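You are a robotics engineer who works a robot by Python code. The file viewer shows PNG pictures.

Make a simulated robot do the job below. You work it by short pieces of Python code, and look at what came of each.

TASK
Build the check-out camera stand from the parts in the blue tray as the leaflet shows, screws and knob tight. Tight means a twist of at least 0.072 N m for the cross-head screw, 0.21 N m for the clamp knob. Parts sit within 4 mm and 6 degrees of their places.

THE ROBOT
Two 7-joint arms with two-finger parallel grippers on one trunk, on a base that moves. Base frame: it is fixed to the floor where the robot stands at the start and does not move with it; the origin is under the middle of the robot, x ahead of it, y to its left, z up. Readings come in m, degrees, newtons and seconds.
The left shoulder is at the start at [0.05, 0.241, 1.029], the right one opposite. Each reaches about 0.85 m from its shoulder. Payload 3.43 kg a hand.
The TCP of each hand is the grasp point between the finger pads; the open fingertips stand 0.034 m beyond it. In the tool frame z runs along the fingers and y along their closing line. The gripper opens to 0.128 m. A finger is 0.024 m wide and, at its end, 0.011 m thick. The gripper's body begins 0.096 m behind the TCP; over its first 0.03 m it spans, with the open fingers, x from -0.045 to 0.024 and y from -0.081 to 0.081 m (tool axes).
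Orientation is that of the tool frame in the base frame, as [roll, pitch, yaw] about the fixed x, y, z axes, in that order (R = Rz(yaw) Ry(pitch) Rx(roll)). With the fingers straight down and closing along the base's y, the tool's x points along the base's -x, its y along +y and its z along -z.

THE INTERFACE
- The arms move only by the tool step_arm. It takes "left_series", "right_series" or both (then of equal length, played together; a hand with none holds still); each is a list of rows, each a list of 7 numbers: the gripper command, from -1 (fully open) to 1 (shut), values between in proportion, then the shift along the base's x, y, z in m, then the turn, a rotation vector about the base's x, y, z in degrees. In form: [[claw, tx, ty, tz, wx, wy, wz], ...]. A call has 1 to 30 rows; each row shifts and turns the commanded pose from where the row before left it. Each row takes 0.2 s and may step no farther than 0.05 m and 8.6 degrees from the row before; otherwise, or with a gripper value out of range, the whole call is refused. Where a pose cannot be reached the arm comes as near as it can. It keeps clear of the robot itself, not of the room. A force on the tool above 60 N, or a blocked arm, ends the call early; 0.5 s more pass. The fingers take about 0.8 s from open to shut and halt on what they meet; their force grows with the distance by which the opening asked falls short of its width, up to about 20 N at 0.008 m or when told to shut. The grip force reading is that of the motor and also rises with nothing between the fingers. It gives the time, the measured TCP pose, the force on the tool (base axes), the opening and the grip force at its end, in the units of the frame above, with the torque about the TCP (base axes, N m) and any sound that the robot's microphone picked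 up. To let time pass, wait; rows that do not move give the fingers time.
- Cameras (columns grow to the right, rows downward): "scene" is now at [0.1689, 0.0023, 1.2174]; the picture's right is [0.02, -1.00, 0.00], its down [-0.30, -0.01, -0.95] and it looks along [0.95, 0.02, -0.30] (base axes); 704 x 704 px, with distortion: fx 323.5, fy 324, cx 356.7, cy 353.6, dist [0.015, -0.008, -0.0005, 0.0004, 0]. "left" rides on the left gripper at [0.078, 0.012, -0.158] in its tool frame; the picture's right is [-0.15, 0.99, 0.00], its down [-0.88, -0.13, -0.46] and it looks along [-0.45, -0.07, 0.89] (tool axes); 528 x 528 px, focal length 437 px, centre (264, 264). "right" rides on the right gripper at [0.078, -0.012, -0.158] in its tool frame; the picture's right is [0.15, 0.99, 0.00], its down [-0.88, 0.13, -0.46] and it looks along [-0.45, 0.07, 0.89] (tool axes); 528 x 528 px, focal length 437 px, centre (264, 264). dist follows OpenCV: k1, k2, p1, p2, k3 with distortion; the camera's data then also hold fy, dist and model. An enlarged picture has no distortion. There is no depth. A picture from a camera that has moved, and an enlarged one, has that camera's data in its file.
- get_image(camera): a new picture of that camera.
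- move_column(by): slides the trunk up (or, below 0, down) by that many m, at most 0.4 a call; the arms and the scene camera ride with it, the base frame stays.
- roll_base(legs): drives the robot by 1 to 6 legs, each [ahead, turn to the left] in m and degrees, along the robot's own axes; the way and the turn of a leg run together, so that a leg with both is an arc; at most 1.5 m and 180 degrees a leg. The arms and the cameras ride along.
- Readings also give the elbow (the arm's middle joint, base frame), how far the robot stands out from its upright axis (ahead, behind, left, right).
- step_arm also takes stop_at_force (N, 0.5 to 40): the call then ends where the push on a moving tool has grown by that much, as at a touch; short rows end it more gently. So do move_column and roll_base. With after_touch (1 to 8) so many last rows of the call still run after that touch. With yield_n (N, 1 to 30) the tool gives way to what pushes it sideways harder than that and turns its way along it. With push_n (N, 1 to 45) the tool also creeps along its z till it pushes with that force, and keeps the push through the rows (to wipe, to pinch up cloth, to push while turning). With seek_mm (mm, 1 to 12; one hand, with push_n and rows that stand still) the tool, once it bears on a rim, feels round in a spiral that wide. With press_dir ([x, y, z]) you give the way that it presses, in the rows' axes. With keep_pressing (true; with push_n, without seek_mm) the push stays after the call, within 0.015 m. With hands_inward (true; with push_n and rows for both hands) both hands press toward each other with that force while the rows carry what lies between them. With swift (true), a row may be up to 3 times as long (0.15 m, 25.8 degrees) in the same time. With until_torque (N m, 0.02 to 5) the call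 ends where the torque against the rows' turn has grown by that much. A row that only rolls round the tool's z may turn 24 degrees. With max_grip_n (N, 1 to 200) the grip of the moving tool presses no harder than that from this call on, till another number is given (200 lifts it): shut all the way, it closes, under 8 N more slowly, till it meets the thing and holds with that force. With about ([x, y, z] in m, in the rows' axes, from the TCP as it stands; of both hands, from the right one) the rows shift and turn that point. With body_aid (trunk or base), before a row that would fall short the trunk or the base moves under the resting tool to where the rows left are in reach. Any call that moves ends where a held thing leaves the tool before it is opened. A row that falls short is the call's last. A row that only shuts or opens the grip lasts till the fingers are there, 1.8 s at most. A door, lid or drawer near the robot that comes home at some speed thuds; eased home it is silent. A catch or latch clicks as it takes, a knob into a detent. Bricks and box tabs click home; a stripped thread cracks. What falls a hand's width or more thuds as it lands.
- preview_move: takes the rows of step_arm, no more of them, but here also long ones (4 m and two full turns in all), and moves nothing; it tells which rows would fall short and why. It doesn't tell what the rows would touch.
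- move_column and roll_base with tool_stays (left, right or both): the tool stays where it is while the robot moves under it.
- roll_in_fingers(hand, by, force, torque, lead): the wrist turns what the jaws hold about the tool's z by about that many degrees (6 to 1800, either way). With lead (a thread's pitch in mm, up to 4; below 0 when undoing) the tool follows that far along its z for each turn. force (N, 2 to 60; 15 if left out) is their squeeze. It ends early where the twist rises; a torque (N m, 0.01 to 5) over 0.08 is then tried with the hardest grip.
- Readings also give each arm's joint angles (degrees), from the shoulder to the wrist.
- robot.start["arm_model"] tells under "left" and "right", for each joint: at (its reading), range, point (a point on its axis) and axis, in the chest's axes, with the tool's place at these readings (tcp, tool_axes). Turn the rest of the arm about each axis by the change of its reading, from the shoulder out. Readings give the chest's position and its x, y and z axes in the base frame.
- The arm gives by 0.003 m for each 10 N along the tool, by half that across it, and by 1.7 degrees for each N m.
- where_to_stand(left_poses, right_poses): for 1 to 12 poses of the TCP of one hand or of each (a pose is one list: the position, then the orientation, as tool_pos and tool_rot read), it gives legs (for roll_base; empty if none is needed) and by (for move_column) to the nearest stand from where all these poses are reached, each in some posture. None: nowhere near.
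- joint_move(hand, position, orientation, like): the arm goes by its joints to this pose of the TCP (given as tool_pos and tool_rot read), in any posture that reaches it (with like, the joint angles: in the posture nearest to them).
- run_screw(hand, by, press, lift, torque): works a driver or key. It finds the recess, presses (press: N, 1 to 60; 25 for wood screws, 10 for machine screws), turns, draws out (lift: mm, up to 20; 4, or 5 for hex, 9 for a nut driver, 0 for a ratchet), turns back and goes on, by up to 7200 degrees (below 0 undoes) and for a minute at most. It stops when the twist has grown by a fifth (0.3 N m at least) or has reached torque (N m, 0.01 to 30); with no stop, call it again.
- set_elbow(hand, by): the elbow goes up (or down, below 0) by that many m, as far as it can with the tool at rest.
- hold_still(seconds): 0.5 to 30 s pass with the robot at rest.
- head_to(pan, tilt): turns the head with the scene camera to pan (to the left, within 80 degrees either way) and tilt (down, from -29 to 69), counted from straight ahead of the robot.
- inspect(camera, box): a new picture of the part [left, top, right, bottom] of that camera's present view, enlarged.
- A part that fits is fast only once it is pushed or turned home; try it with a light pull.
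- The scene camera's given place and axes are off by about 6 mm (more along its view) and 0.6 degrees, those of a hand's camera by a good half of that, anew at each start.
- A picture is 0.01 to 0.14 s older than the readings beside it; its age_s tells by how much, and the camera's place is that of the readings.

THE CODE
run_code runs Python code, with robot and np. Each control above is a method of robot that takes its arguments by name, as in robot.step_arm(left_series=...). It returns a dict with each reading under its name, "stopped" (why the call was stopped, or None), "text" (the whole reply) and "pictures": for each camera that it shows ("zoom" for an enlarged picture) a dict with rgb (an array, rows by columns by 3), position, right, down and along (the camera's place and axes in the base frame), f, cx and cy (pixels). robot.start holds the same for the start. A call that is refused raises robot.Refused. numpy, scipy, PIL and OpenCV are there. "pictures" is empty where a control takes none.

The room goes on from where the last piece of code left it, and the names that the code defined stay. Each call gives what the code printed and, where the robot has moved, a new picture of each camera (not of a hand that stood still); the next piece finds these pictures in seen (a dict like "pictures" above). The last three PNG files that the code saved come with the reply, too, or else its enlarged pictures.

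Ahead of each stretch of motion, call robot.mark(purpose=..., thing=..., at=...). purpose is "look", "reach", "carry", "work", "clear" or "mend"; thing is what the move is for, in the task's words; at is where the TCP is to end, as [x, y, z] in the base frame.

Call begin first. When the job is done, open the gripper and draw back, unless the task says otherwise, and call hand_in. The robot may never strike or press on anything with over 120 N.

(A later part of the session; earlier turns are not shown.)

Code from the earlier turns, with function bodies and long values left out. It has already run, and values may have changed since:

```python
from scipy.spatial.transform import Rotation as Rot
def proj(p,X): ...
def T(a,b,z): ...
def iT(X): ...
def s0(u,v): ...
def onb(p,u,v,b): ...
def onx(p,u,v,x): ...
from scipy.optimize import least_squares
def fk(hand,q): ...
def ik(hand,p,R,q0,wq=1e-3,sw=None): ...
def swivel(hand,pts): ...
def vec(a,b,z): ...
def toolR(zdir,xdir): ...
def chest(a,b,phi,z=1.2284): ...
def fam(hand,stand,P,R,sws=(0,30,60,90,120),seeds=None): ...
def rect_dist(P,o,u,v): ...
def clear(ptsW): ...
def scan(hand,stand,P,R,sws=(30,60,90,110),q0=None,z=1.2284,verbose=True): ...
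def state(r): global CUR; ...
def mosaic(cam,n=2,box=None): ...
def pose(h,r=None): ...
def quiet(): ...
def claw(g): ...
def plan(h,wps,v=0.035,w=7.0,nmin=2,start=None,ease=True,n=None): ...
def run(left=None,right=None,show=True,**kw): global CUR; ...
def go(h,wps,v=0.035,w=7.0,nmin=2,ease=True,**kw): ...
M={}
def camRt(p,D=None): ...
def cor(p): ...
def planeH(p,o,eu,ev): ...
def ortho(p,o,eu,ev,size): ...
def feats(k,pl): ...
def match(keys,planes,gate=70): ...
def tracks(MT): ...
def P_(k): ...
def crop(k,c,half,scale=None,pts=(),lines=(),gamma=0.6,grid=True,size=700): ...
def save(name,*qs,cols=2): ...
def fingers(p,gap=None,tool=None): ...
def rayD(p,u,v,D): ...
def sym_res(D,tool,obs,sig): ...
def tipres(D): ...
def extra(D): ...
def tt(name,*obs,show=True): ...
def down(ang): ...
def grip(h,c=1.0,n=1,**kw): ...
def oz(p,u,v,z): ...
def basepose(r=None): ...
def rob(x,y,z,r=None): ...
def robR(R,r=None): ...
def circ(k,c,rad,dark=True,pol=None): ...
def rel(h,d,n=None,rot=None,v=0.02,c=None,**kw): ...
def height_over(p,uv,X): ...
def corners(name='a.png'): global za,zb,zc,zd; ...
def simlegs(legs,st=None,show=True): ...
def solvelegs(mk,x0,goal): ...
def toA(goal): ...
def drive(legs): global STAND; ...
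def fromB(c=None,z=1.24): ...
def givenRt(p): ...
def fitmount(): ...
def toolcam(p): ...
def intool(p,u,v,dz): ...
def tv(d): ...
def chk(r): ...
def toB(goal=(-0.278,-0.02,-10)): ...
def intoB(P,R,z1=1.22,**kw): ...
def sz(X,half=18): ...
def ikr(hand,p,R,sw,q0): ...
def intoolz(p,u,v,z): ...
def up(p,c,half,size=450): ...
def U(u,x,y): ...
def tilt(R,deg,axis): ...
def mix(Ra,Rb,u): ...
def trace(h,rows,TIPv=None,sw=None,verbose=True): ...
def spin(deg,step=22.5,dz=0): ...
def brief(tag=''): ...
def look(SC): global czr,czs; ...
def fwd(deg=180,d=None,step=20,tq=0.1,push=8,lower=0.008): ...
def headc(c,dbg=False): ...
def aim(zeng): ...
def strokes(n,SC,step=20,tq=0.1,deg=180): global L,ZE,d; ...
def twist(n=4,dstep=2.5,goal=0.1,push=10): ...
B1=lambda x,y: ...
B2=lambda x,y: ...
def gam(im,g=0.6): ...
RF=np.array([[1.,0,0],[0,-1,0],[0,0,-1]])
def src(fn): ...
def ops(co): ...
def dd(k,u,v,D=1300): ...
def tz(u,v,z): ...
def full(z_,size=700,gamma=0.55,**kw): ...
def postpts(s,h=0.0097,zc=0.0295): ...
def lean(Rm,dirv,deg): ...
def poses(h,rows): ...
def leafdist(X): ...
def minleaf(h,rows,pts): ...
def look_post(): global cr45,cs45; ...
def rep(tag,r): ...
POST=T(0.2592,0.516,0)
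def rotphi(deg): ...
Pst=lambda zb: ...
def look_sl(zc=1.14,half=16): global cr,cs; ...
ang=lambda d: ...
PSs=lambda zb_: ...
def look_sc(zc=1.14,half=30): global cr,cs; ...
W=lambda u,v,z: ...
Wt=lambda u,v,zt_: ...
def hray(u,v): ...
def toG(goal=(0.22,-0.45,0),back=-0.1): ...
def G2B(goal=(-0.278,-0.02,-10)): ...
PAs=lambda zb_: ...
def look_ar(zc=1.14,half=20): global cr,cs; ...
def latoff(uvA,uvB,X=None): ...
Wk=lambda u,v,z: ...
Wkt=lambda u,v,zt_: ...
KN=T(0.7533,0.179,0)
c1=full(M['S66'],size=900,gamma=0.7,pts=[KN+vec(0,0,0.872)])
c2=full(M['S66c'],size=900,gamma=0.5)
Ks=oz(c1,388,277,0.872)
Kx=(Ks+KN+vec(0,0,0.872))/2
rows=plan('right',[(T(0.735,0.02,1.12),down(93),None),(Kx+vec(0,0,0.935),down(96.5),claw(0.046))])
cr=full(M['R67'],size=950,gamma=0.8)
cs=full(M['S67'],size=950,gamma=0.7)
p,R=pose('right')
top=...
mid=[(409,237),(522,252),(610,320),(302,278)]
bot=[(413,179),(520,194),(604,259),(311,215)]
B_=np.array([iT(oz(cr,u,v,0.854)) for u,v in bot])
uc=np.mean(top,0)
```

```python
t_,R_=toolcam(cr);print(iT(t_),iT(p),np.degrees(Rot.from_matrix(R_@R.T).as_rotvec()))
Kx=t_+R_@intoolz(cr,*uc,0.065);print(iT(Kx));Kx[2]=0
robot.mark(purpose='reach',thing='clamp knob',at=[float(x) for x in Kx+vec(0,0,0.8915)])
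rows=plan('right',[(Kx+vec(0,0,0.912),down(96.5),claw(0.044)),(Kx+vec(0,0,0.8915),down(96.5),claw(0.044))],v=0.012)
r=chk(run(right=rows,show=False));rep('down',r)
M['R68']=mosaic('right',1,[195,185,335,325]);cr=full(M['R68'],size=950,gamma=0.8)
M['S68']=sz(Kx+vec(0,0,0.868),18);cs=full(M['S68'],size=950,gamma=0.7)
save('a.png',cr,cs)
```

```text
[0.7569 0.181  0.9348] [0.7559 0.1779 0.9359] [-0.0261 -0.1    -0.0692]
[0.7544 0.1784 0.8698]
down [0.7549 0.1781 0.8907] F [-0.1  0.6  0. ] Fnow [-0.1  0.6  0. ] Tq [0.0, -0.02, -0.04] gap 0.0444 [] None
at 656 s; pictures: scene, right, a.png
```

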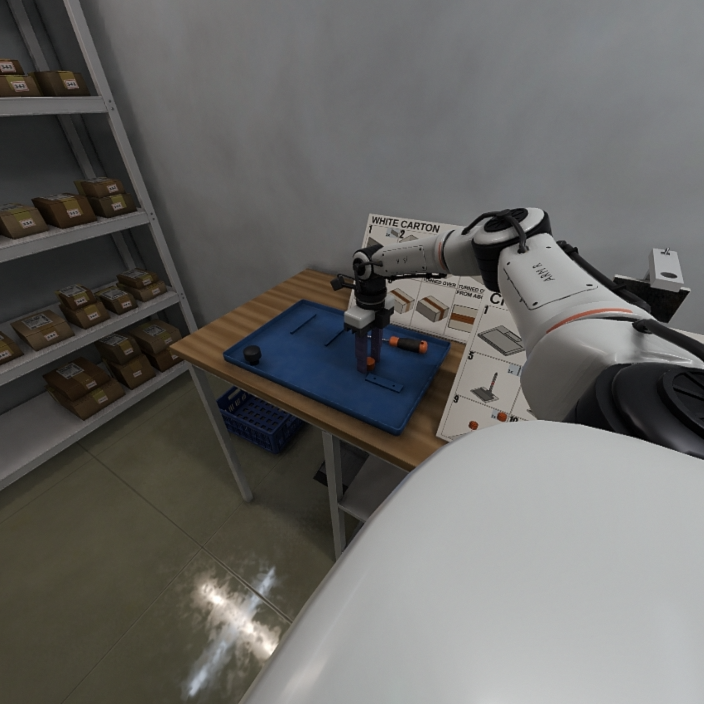

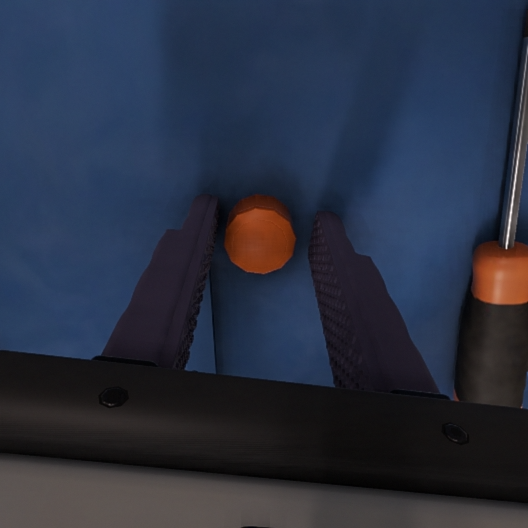

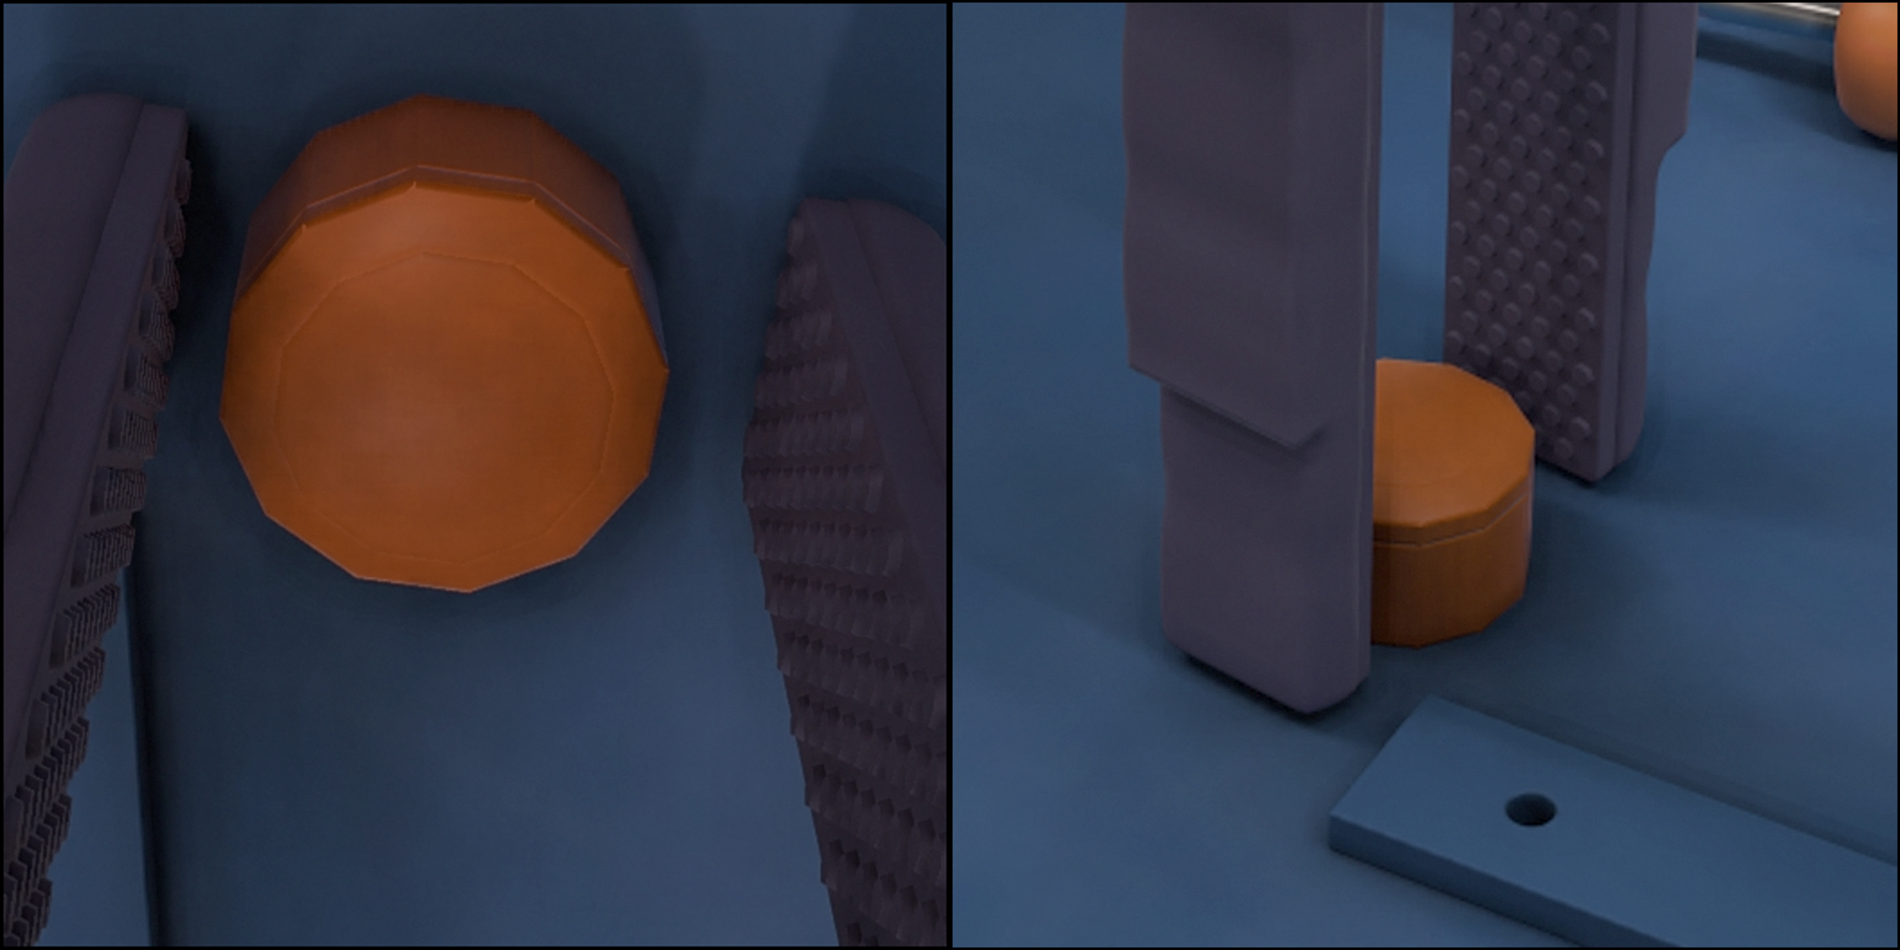

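```python
p,R=pose('right');t_,R_=toolcam(cr);print(iT(t_),iT(p))
top=[(415,183),(534,199),(627,268),(668,372),(648,473),(576,554),(469,592),(357,577),(265,513),(220,417),(236,309),(304,226)]
bot=[(422,95),(532,112),(617,177),(317,134)]
print('tips',intoolz(cr,185,110,0.034).round(4),intoolz(cr,802,200,0.034).round(4))
for z in (0.016,0.018,0.020,0.022):
    Tp=np.array([intoolz(cr,u,v,z) for u,v in top]);c=Tp.mean(0)
    print(z,c.round(4),np.linalg.norm(Tp-c,axis=1).mean().round(5),np.round([np.degrees(np.arctan2(*(q-c)[1::-1]))%30 for q in Tp],0))
for z in (0.034,0.036,0.038,0.040):
    print(z,np.array([intoolz(cr,u,v,z) for u,v in bot]).round(4)[:,:2].tolist())
print(np.array([intoolz(cr,u,v,0.019) for u,v in top]).round(4)[[0,1,2,11],:2].tolist())
```

```text
[0.7562 0.1794 0.8894] [0.7549 0.1781 0.8907]
tips [ 0.0112 -0.023   0.034 ] [0.011  0.0229 0.034 ]
0.016 [-0.0004 -0.0022  0.016 ] 0.01565 [15. 15. 15. 15. 14. 14. 15. 15. 15. 15. 16. 15.]
0.018 [-0.0013 -0.0021  0.018 ] 0.01583 [15. 15. 15. 15. 14. 14. 15. 15. 15. 15. 16. 15.]
0.02 [-0.0022 -0.002   0.02  ] 0.01601 [15. 15. 15. 15. 14. 14. 15. 15. 15. 15. 16. 15.]
0.022 [-0.0031 -0.0018  0.022 ] 0.01619 [15. 15. 15. 15. 14. 14. 15. 15. 15. 15. 16. 15.]
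0.034 [[0.0149, -0.0061], [0.0148, 0.002], [0.0108, 0.009], [0.0108, -0.0133]]
0.036 [[0.0142, -0.006], [0.0141, 0.0022], [0.0101, 0.0093], [0.0101, -0.0133]]
0.038 [[0.0135, -0.0059], [0.0135, 0.0023], [0.0094, 0.0095], [0.0094, -0.0133]]
0.04 [[0.0129, -0.0059], [0.0128, 0.0025], [0.0087, 0.0097], [0.0087, -0.0133]]
[[0.0135, -0.0062], [0.0136, 0.002], [0.0096, 0.0091], [0.0093, -0.0133]]
at 656 s; pictures: none, as the robot has not moved
```

```python
d=R@np.array([-0.0014,-0.002,0]);d[2]=0.0003
r=run(right=[[claw(0.040),*(d/2),0,0,0],[claw(0.036),*(d/2),0,0,0],[1,0,0,0,0,0,0]],max_grip_n=200,show=False);rep('grip',r);print(r['right_grasp_force'])
assert 0.026<r['right_finger_gap']<0.034
robot.mark(purpose='carry',thing='clamp knob',at=[float(x) for x in POST+vec(0,0,1.18)])
Pc=rob(0.40,-0.2,1.24);Rc_=robR(RF)
rows=plan('right',[(Kx+vec(0,0,0.94),None,None),(T(0.735,0.02,1.12),down(93),None),(Pc,Rc_,None)])
chk(run(right=rows))
M['R69']=mosaic('right',1,[195,185,335,325]);cr=full(M['R69'],size=950,gamma=0.8)
p,R=pose('right')
M['S69']=sz(p+R@[0,0,0.03],60);cs=full(M['S69'],size=950,gamma=0.7)
save('a.png',cr,cs)
```

```text
grip [0.7538 0.178  0.891 ] F [-0.3  0.6  2.5] Fnow [-0.3  0.6  2.5] Tq [-0.02, 0.0, 0.02] gap 0.0305 [] None
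20.6
t 661.7 stop None | base [ 0.32  -0.451] phi 0.9 out [0.5, 0.28, 0.586, 0.498] cz 1.2288
 left: tcp [ 0.7431 -0.6932  1.2294] rot [-179.7  -45.1  -43.9] gap 0.0454 gf 0.0 F [0.1 0.9 0.4] q [121.  70. -98.  95. -38.  87. -58.] elb [ 0.48 -0.97  1.29]
 right: tcp [ 0.7129 -0.246   1.238 ] rot [179.7   0.2  45.7] gap 0.0305 gf 20.5 F [0.8 0.5 0. ] q [ 134.   41. -103.   98.  -55.  103.   58.] elb [ 0.54 -0.02  1.4 ]
 >> right joints allow a turn about the tool's z of: [130.0, -230.0]
 >> stops so far: 2
at 662 s; pictures: scene, right, a.png
```

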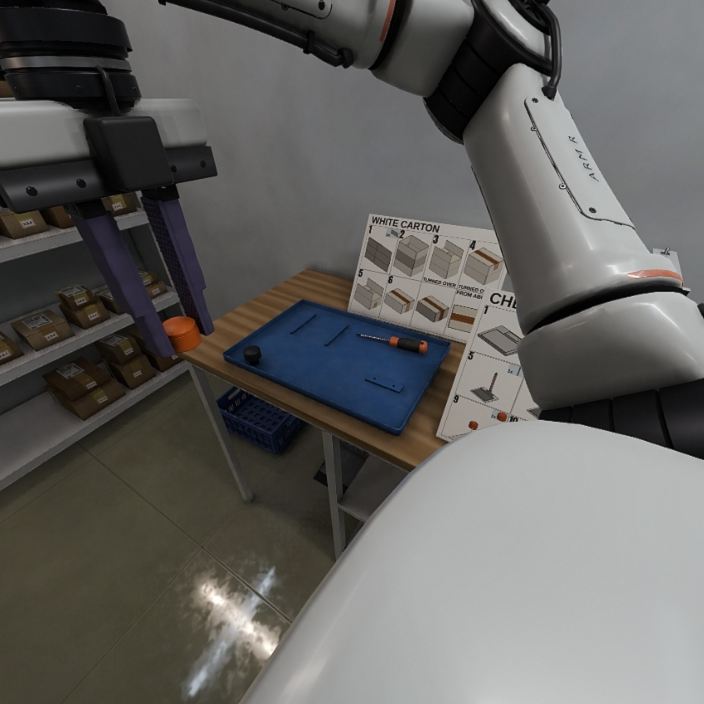

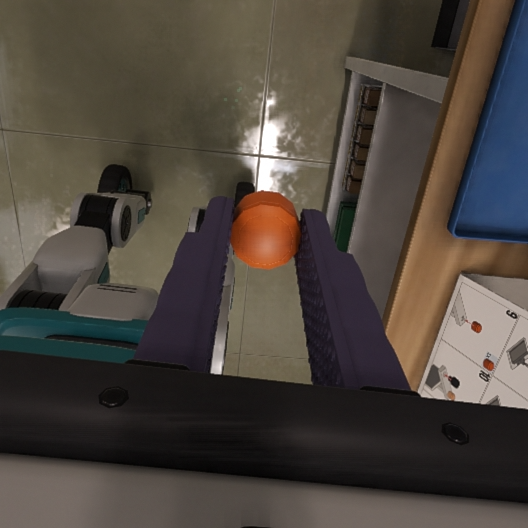

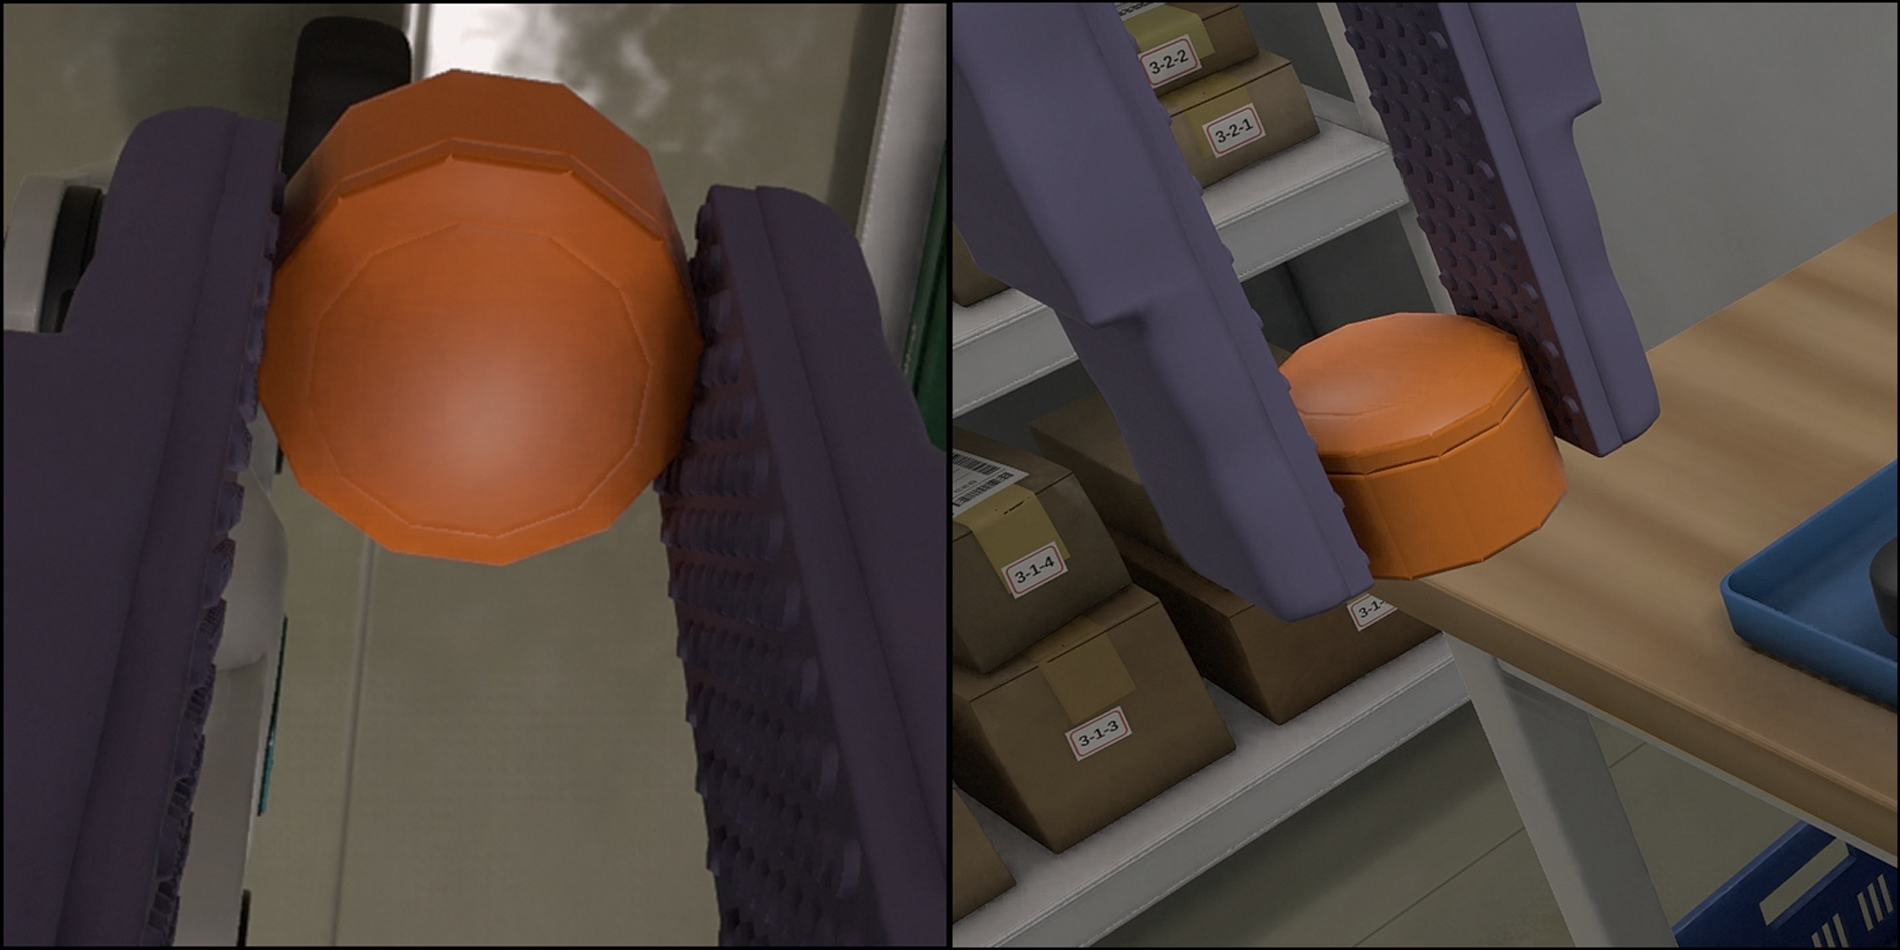

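```python
top=[(452,156),(571,171),(663,239),(703,344),(684,447),(612,528),(503,566),(390,551),(300,488),(257,391),(272,283),(340,197)]
bot=[(455,69),(563,84),(649,150),(350,106)]
for z in (0.018,0.019,0.020,0.021):
    Tp=np.array([intoolz(cr,u,v,z) for u,v in top]);c=Tp.mean(0)
    print(z,c.round(4),np.linalg.norm(Tp-c,axis=1).mean().round(5))
for z in (0.034,0.036,0.038):
    print(z,np.array([intoolz(cr,u,v,z) for u,v in bot]).round(4)[:,:2].tolist())
goal=(-0.278,-0.02,-10)
for s_ in (0,0.05,0.10):
    legs=solvelegs(lambda x:([[-s_,0]] if s_ else [])+[[-x[0],x[1]],[-x[2],0]],[0.78,80,0.05],(goal[0]-0.07,goal[1]+0.04,-80))
```

```text
0.018 [0.0011 0.0001 0.018 ] 0.01576
0.019 [0.0007 0.0001 0.019 ] 0.01585
0.02 [0.0002 0.0002 0.02  ] 0.01594
0.021 [-0.0002  0.0003  0.021 ] 0.01603
0.034 [[0.0172, -0.004], [0.0172, 0.0039], [0.0132, 0.011], [0.0133, -0.0112]]
0.036 [[0.0165, -0.0039], [0.0166, 0.0041], [0.0125, 0.0112], [0.0126, -0.0111]]
0.038 [[0.0159, -0.0038], [0.0159, 0.0043], [0.0118, 0.0115], [0.0119, -0.0111]]
[[-0.9654, 80.9], [0.0951, 0.0]]
  -> -0.365 0.114 -80.0 min dist 0.308
  -> -0.348 0.02 -80.0 min dist 0.308
[[-0.05, 0.0], [-0.8826, 80.9], [0.0451, 0.0]]
  -> 0.27 -0.452 0.9 min dist 0.44
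  -> -0.356 0.064 -80.0 min dist 0.325
  -> -0.348 0.02 -80.0 min dist 0.325
[[-0.1, 0.0], [-0.7998, 80.9], [-0.0049, 0.0]]
  -> 0.22 -0.453 0.9 min dist 0.44
  -> -0.347 0.015 -80.0 min dist 0.34
  -> -0.348 0.02 -80.0 min dist 0.34
at 662 s; pictures: none, as the robot has not moved
```

```python
KNB=np.array([0.0004,0.0001,0.0375])
robot.mark(purpose='carry',thing='clamp knob',at=[float(x) for x in POST+vec(0,0,1.18)])
legs=solvelegs(lambda x:[[-x[2],0],[-x[0],x[1]]],[0.78,80,0.1],(goal[0]-0.07,goal[1]+0.04,-80))
assert simlegs(legs,show=False)[3]>0.30
drive(legs)
legs=solvelegs(lambda x:[[x[0],0],[x[1],-x[2]]],[-0.03,0.11,70],goal)
assert simlegs(legs,show=False)[3]>0.29
drive(legs)
p,R=pose('right');R1=down(-60)
rows=plan('right',[(T(0.21,0.28,1.24),down(25),None),(T(0.25,0.44,1.235),down(-25),None),(POST+vec(0,0,1.198),R1,None)],w=8)
print(len(rows),minleaf('right',rows,[(0,0.04,0.034),(0,-0.04,0.034),(0,0,0.038)]))
trace('right',rows)
print(robot.preview_move(right_series=rows)['text'])
```

```text
[[-0.0951, 0.0], [-0.8079, 80.9]]
  -> 0.224 -0.453 0.9 min dist 0.44
  -> -0.348 0.02 -80.0 min dist 0.339
t 666.8 stop None | base [-0.342  0.021] phi -80.5 out [0.5, 0.28, 0.586, 0.499] cz 1.2288
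 left: tcp [-0.5236 -0.4328  1.2296] rot [-179.7  -45.1   37.7] gap 0.0454 gf 0.0 F [ 0.1 -0.1  0.3] q [121.  70. -98.  95. -38.  86. -58.] elb [-0.84 -0.22  1.29]
 right: tcp [-0.0824 -0.3404  1.2379] rot [179.8  -0.1 127.9] gap 0.0305 gf 20.2 F [-0.3  1.3 -0.4] q [ 134.   42. -102.   98.  -55.  103.   57.] elb [ 0.12 -0.13  1.4 ]
 >> stops so far: 2
 >> cut short: leg 2
[[-0.0293, 0.0], [0.1049, -70.5]]
  -> -0.347 0.05 -80.5 min dist 0.361
  -> -0.278 -0.02 -10.0 min dist 0.296
t 671.1 stop None | base [-0.281 -0.016] phi -10.3 out [0.5, 0.28, 0.586, 0.499] cz 1.2287
 left: tcp [ 0.0912 -0.339   1.2297] rot [-179.7  -45.2  -32.9] gap 0.0454 gf 0.0 F [ 0.6 -0.  -0.1] q [121.  70. -98.  95. -38.  86. -58.] elb [-0.22 -0.56  1.29]
 right: tcp [0.1491 0.1058 1.2382] rot [179.9  -0.1  57.3] gap 0.0305 gf 20.2 F [ 0.1  0.7 -0.3] q [ 134.   42. -102.   98.  -55.  103.   57.] elb [0.02 0.37 1.4 ]
 >> stops so far: 2
20 0.08153665196853824
2 [0.17 0.17 1.24] [ 141.   48. -113.   96.  -56.  103.   27.] err 0 0 elb [-0.01  0.4   1.4 ] clr [0.209 0.587 0.15 ] tip 
5 [0.2  0.24 1.24] [ 148.   52. -125.   91.  -57.  103.  -10.] err 0 0 elb [-0.03  0.42  1.4 ] clr [0.216 0.562 0.128] tip 
8 [0.22 0.31 1.24] [ 152.   54. -135.   83.  -60.  104.  -46.] err 0 0 elb [-0.04  0.43  1.39] clr [0.219 0.516 0.116] tip 
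11 [0.24 0.38 1.24] [ 153.   56. -141.   72.  -63.  105.  -83.] err 0 0 elb [-0.05  0.44  1.39] clr [0.219 0.475 0.11 ] tip 
14 [0.25 0.45 1.23] [ 148.   56. -142.   58.  -66.  106. -119.] err 0 0 elb [-0.04  0.44  1.38] clr [0.215 0.441 0.111] tip 
17 [0.26 0.5  1.21] [ 143.   58. -141.   49.  -69.  104. -150.] err 0 0 elb [-0.03  0.44  1.36] clr [0.21  0.411 0.063] tip 
19 [0.26 0.52 1.2 ] [ 140.   58. -140.   45.  -70.  104. -161.] err 0 0 elb [-0.02  0.44  1.35] clr [0.207 0.402 0.047] tip 
every row is in reach
at 671 s; pictures: scene, right, left
```

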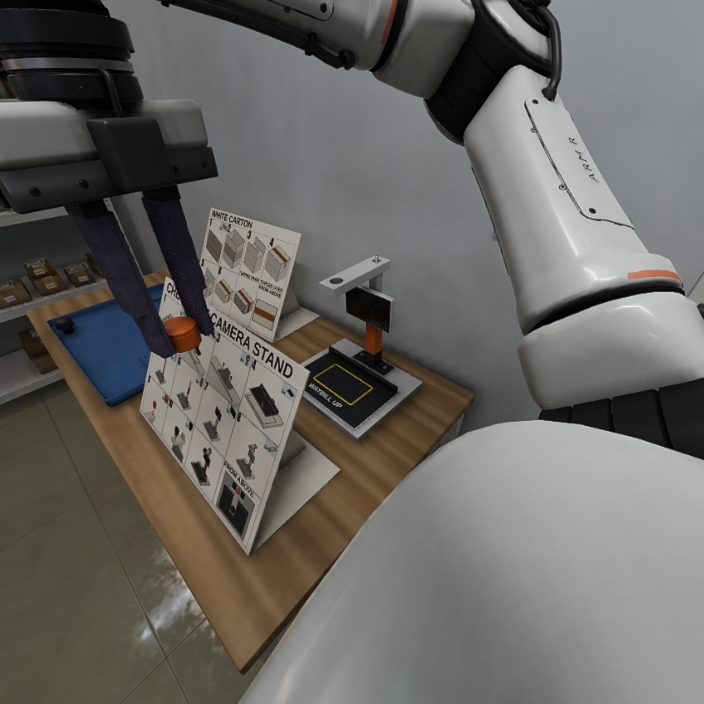

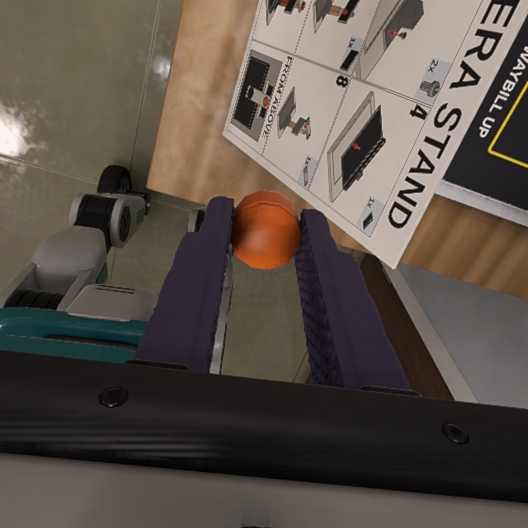

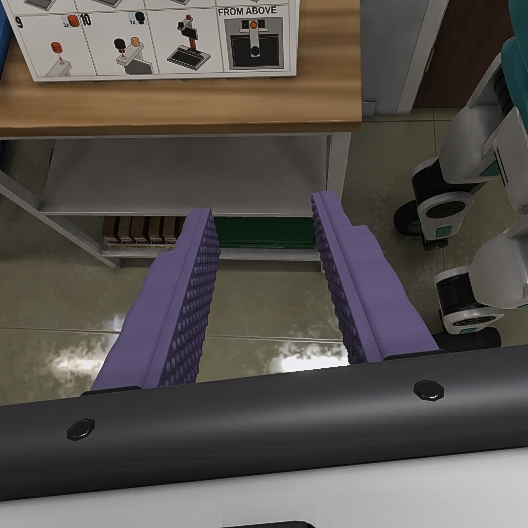

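```python
robot.mark(purpose='carry',thing='clamp knob',at=[float(x) for x in POST+vec(0,0,1.18)])
chk(run(right=rows))
def look_k(zc=1.147,half=17):
    global cr,cs,p,R
    p,R=pose('right')
    M['Rx']=mosaic('right',1,[200,150,330,280]); M['Sx']=sz(POST+vec(0,0,zc),half)
    cr=full(M['Rx'],size=950,gamma=0.8); cs=full(M['Sx'],size=950,gamma=0.7)
    save('a.png',cr,cs,cols=2)
look_k()
```

```text
t 675.6 stop None | base [-0.28  -0.016] phi -10.3 out [0.495, 0.28, 0.586, 0.687] cz 1.2287
 left: tcp [ 0.0914 -0.339   1.2296] rot [-179.7  -45.2  -32.8] gap 0.0454 gf 0.0 F [-0.1  0.6 -0.5] q [121.  70. -98.  95. -38.  87. -58.] elb [-0.22 -0.56  1.29]
 right: tcp [0.259  0.5168 1.1969] rot [ 179.8    0.  -162.7] gap 0.0305 gf 19.4 F [-0.1 -0.3  0. ] q [ 131.   62. -116.   45.  -84.  110. -160.] elb [-0.01  0.45  1.33]
 >> right joints allow a turn about the tool's z of: [330.0, -10.0]
 >> stops so far: 2
at 676 s; pictures: scene, right, a.png
```

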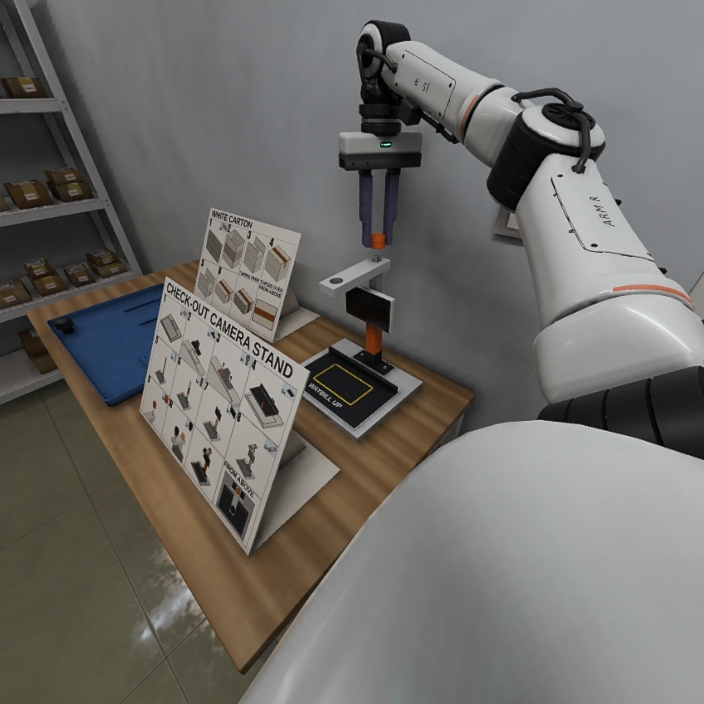

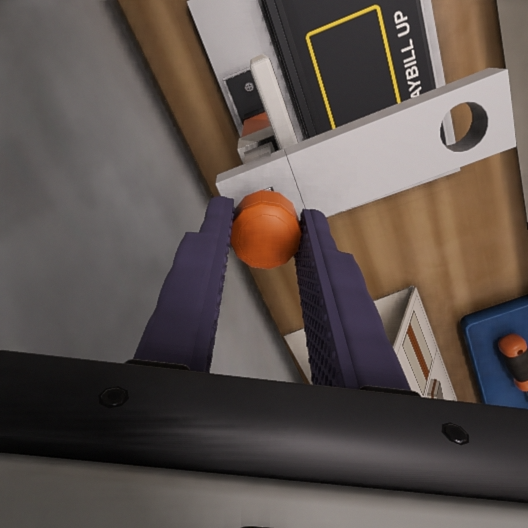

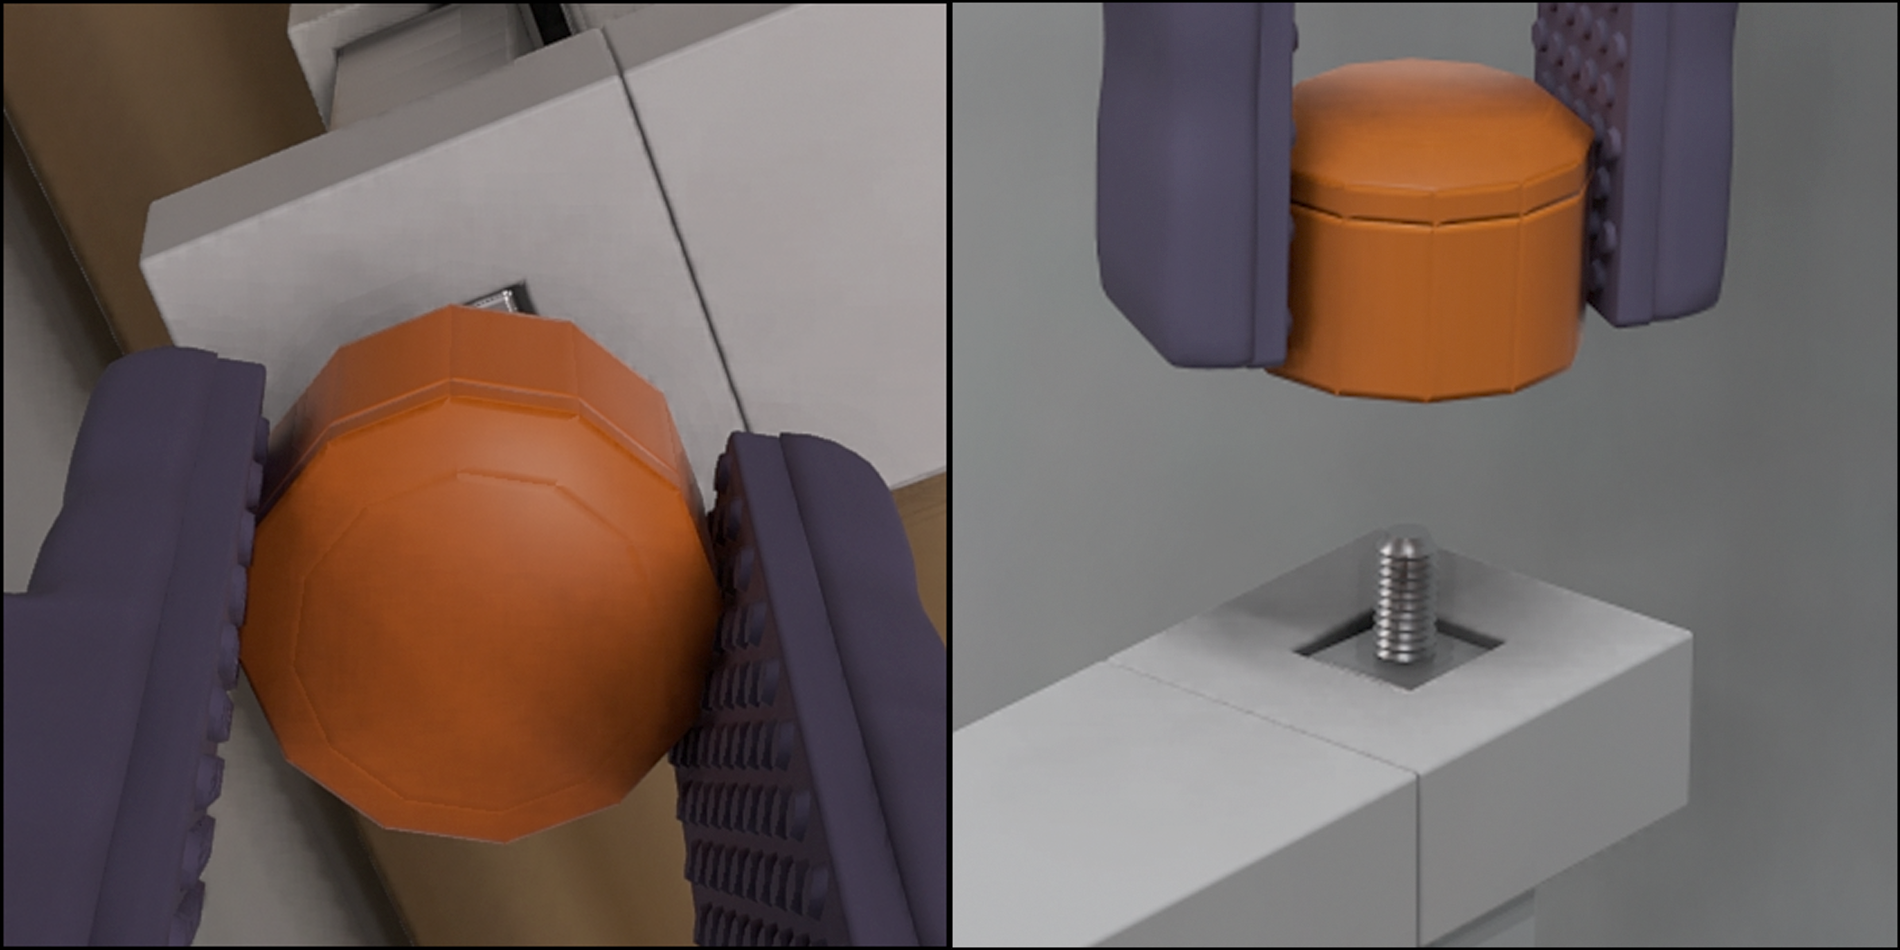

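```python
ref=full(M['R65w'],size=900,gamma=0.8)
# reference geometry from the earlier straight-down view
G=lambda u,v:iT(oz(ref,u-900,v,1.131))
print('ref corner',G(1286,390),G(1398,404),'seam',G(1298,275),G(1417,292),'hole',G(1329,319),G(1374,321),G(1370,366),G(1325,363))
t_,R_=toolcam(cr)
Wt2=lambda u,v,z: tv(R_@intoolz(cr,u,v,z))
for z in (0.064,0.066,0.068):
    q=[Wt2(u,v,z) for u,v in [(141,262),(620,72),(525,281),(747,430),(945,472)]]
    print(z,np.round(q,4)[:,:2].tolist(),np.linalg.norm(q[0]-q[1]).round(4),ang(q[0]-q[1]))
top=[(450,398),(579,415),(676,488),(722,600),(700,712),(620,803),(505,843),(384,826),(286,758),(241,655),(255,532),(328,445)]
for z in (0.020,0.021):
    Tp=np.array([Wt2(u,v,z) for u,v in top]);c=Tp.mean(0);print('knob',c.round(4),np.linalg.norm(Tp-c,axis=1).mean().round(4))
# scene: lateral offset
pc=cor(cs)
st=oz(cs,1406-950,533,1.143);print('stud',iT(st),iT(oz(cs,1405-950,652,1.130)))
for z in (1.1594,):
    print('stud axis at knob height',proj(pc,st+[0,0,z-1.143]),proj(pc,st+[0,0,z+0.016-1.143]))
vs=[(1265,368),(1338,394),(1427,401),(1512,391),(1572,366)]
for z in (1.158,1.160,1.162):
    V=np.array([iT(oz(cs,u-950,v,z))[:2] for u,v in vs])
    s=least_squares(lambda x:np.linalg.norm(V-x,axis=1)-0.016,iT(st)[:2]);print(z,s.x.round(4),np.abs(s.fun).max().round(4))
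print(iT(pc['position']))
```

```text
ref corner [0.2408 0.5381 1.131 ] [0.2799 0.5382 1.131 ] seam [0.2408 0.498  1.131 ] [0.2794 0.4983 1.131 ] hole [0.2524 0.5111 1.131 ] [0.2671 0.5098 1.131 ] [0.2682 0.5256 1.131 ] [0.2529 0.5265 1.131 ]
0.064 [[-0.0198, 0.0192], [-0.0201, -0.0199], [-0.0077, -0.0077], [0.01, -0.0196], [0.019, -0.0331]] 0.0391 89.56
0.066 [[-0.0193, 0.0196], [-0.0196, -0.0199], [-0.0071, -0.0075], [0.0107, -0.0196], [0.0199, -0.0332]] 0.0395 89.56
0.068 [[-0.0188, 0.02], [-0.0191, -0.0198], [-0.0065, -0.0073], [0.0115, -0.0195], [0.0207, -0.0332]] 0.0398 89.56
knob [-0.0002 -0.0004 -0.02  ] 0.0159
knob [ 0.0002 -0.0003 -0.021 ] 0.016
stud [0.2585 0.5131 1.143 ] [0.2607 0.5161 1.13  ]
stud axis at knob height [461.5958 359.0971] [467.2313 183.9578]
1.158 [0.2642 0.5202] 0.0001
1.16 [0.2607 0.5159] 0.0002
1.162 [0.2572 0.5117] 0.0002
[-0.1387  0.0376  1.3788]
at 676 s; pictures: none, as the robot has not moved
```

```python
robot.mark(purpose='carry',thing='clamp knob',at=[float(x) for x in POST+vec(0,0,1.178)])
d=vec(0.0003,0.0001,0)
rows=[[1,d[0],d[1],-0.004,0,0,0],[1,0,0,-0.004,0,0,0],[1,0,0,-0.004,0,0,0]]+[[1,0,0,-0.001,0,0,0]]*14
r=run(right=rows,stop_at_force=3,show=False);rep('touch',r);print(r['text'])
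look_k(1.143,15)
```

```text
touch [0.2597 0.5167 1.1789] F [-0.3  0.6  0.5] Fnow [-0.3  0.6  0.5] Tq [0.02, 0.0, 0.01] gap 0.0305 [] stopped in row 12 (right hand): the force on the tool changed by as much as was asked; the commanded pose now lies on the row's line, as far along as the tool got
t: 678.5
left_tool_pos: [0.3664, 0.3618, 1.2296]
left_tool_rot: [-179.7, -45.2, -32.8]
left_wrist_force: [0.1, -0.4, 0.8]
left_wrist_torque: [-0.02, 0.02, -0.01]
left_finger_gap: 0.0454
left_grasp_force: 0.1
left_joint angles: [120.8, 69.9, -98.3, 94.6, -38.1, 86.6, -57.9]
left_elbow: [-0.0068, 0.2889, 1.2917]
right_tool_pos: [1.107, -0.0985, 1.1789]
right_tool_rot: [179.8, 0.0, -162.8]
right_wrist_force: [0.2, -0.6, 0.5]
right_wrist_torque: [0.02, 0.0, 0.01]
right_finger_gap: 0.0305
right_grasp_force: 20.1
right_joint angles: [129.7, 64.1, -116.3, 48.4, -84.1, 108.3, -158.6]
right_elbow: [0.8735, -0.2605, 1.3216]
right joints allow a turn about the tool's z of: [330.0, -10.0]
trunk travel left (down, up): [-0.4, 0.001]
robot x, y, heading: [0.3487, -0.1299, 57.3]
stands out: [0.496, 0.28, 0.586, 0.687]
chest position: [0.3482, -0.1284, 1.2287]
chest axes: [[0.5422, 0.8403, 0.0], [-0.8403, 0.5422, 0.0], [0.0, -0.0001, 1.0]]
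head pan, tilt: [-58.0, 37.9]
stops so far: 2
stopped in row 12 (right hand): the force on the tool changed by as much as was asked; the commanded pose now lies on the row's line, as far along as the tool got
at 678 s; pictures: scene, right, a.png
```

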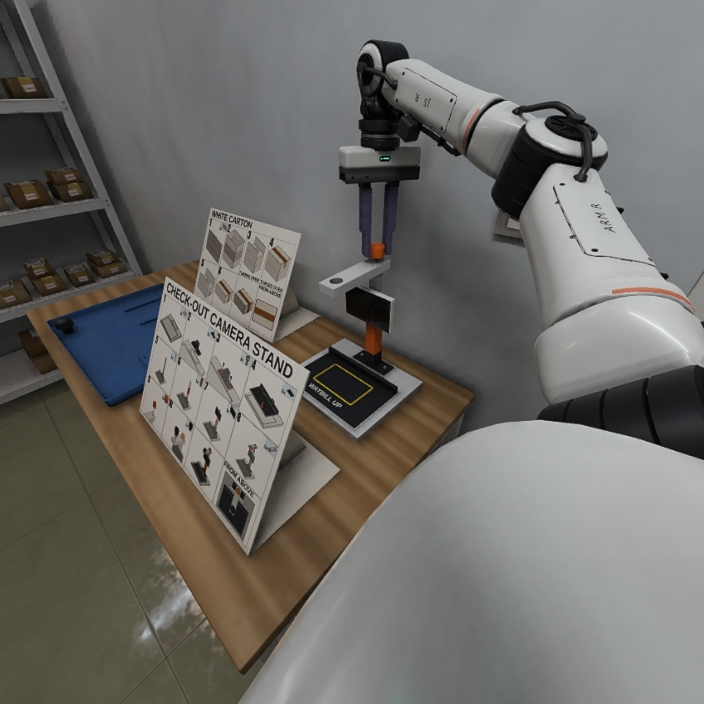

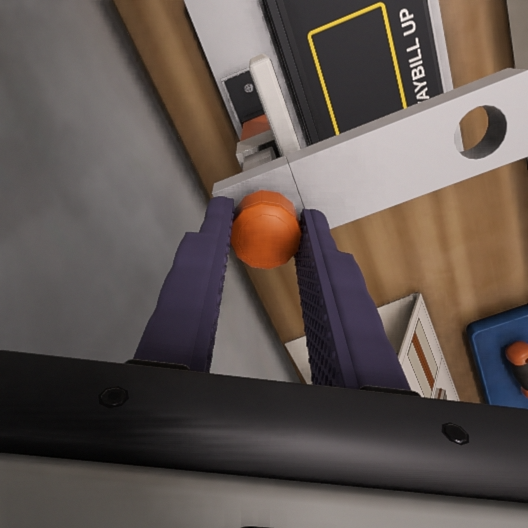

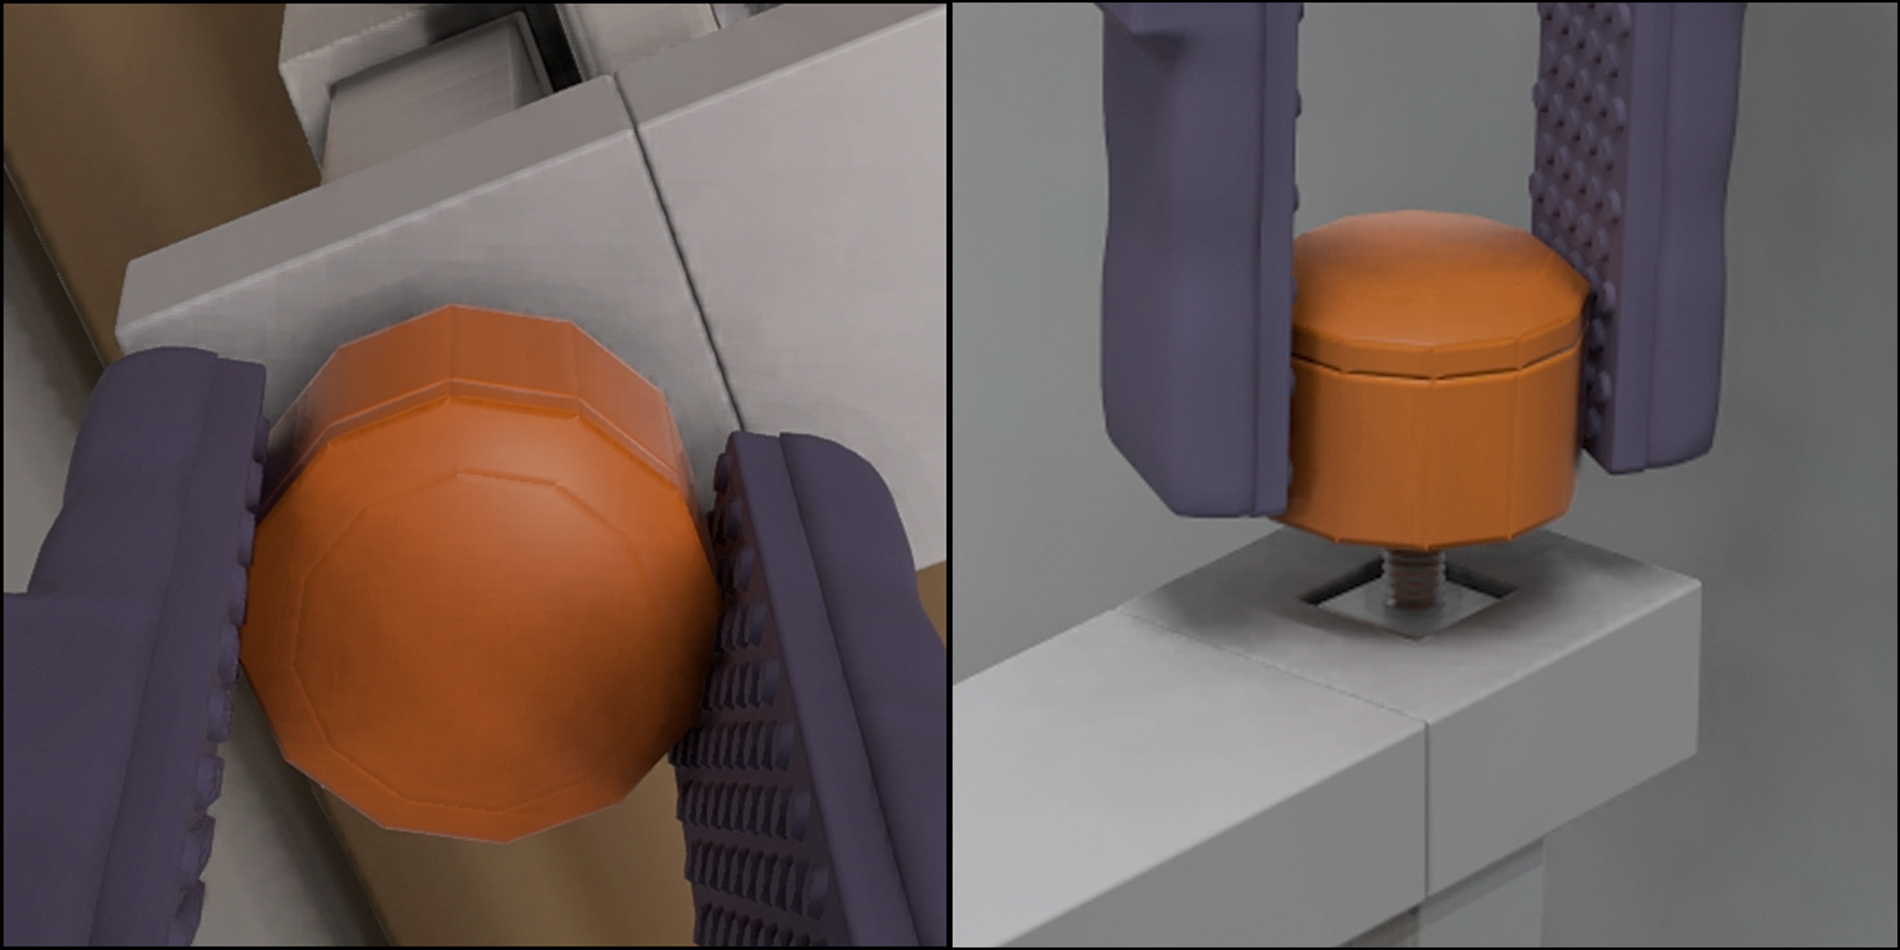

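```python
t_,R_=toolcam(cr)
for z in (0.046,0.048,0.050):
    q=[Wt2(u,v,z) for u,v in [(116,333),(636,131),(742,430),(945,563)]]
    print(z,np.round(q,4)[:,:2].tolist(),np.linalg.norm(q[0]-q[1]).round(4),ang(q[0]-q[1]))
lat=lambda X:(np.array(X)[:2]-[-0.1387,0.0376])@np.array([0.768,-0.640])
hole=[(1305,602),(1420,638),(1521,594)]
H=np.array([iT(oz(cs,u-950,v,1.131)) for u,v in hole]);print('hole',H.round(4),((H[0]+H[2])/2).round(4),lat((H[0]+H[2])/2))
print('stud',lat(iT(oz(cs,1414.5-950,598,1.130))),lat(iT(oz(cs,1415.5-950,556,1.135))))
vs=[(1268,517),(1340,539),(1427,546),(1509,538),(1568,512)]
for z in (1.140,1.142,1.144):
    V=np.array([iT(oz(cs,u-950,v,z))[:2] for u,v in vs])
    s=least_squares(lambda x:np.linalg.norm(V-x,axis=1)-0.016,iT(st)[:2]);print(z,s.x.round(4),np.abs(s.fun).max().round(4),lat(s.x))
```

```text
0.046 [[-0.02, 0.0193], [-0.0202, -0.02], [0.0031, -0.0198], [0.0184, -0.0304]] 0.0393 89.83
0.048 [[-0.0195, 0.0198], [-0.0196, -0.02], [0.0039, -0.0197], [0.0193, -0.0304]] 0.0397 89.83
0.05 [[-0.019, 0.0202], [-0.0191, -0.0199], [0.0046, -0.0196], [0.0203, -0.0304]] 0.0401 89.83
hole [[0.2663 0.5068 1.131 ]
 [0.2526 0.5075 1.131 ]
 [0.2525 0.5221 1.131 ]] [0.2594 0.5144 1.131 ] 0.0005534887817301474
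stud 0.0004238916568585818 0.0004546829922297538
1.14 [0.2633 0.5186] 0.0003 0.0009244244435574991
1.142 [0.2601 0.5147] 0.0003 0.0009290518820168406
1.144 [0.2568 0.5108] 0.0002 0.000933651348545497
at 678 s; pictures: none, as the robot has not moved
```

```python
robot.mark(purpose='work',thing='clamp knob',at=[float(x) for x in POST+vec(0,0,1.169)])
def hd(R):
    x=tv(R[:,0]);return np.degrees(np.arctan2(x[0],-x[1]))
r=run(right=[[1,0,0,0,0,0,0]]*2+spin(180,15),push_n=4,until_torque=0.15,show=False);rep('stroke1',r);print(hd(pose('right')[1]))
look_k(1.143,15)
```

```text
stroke1 [0.2599 0.5167 1.1712] F [-3.8  0.1  0.7] Fnow [-3.8  0.1  0.7] Tq [-0.01, 0.18, 0.02] gap 0.0305 [] None
120.2
at 682 s; pictures: scene, right, a.png
```

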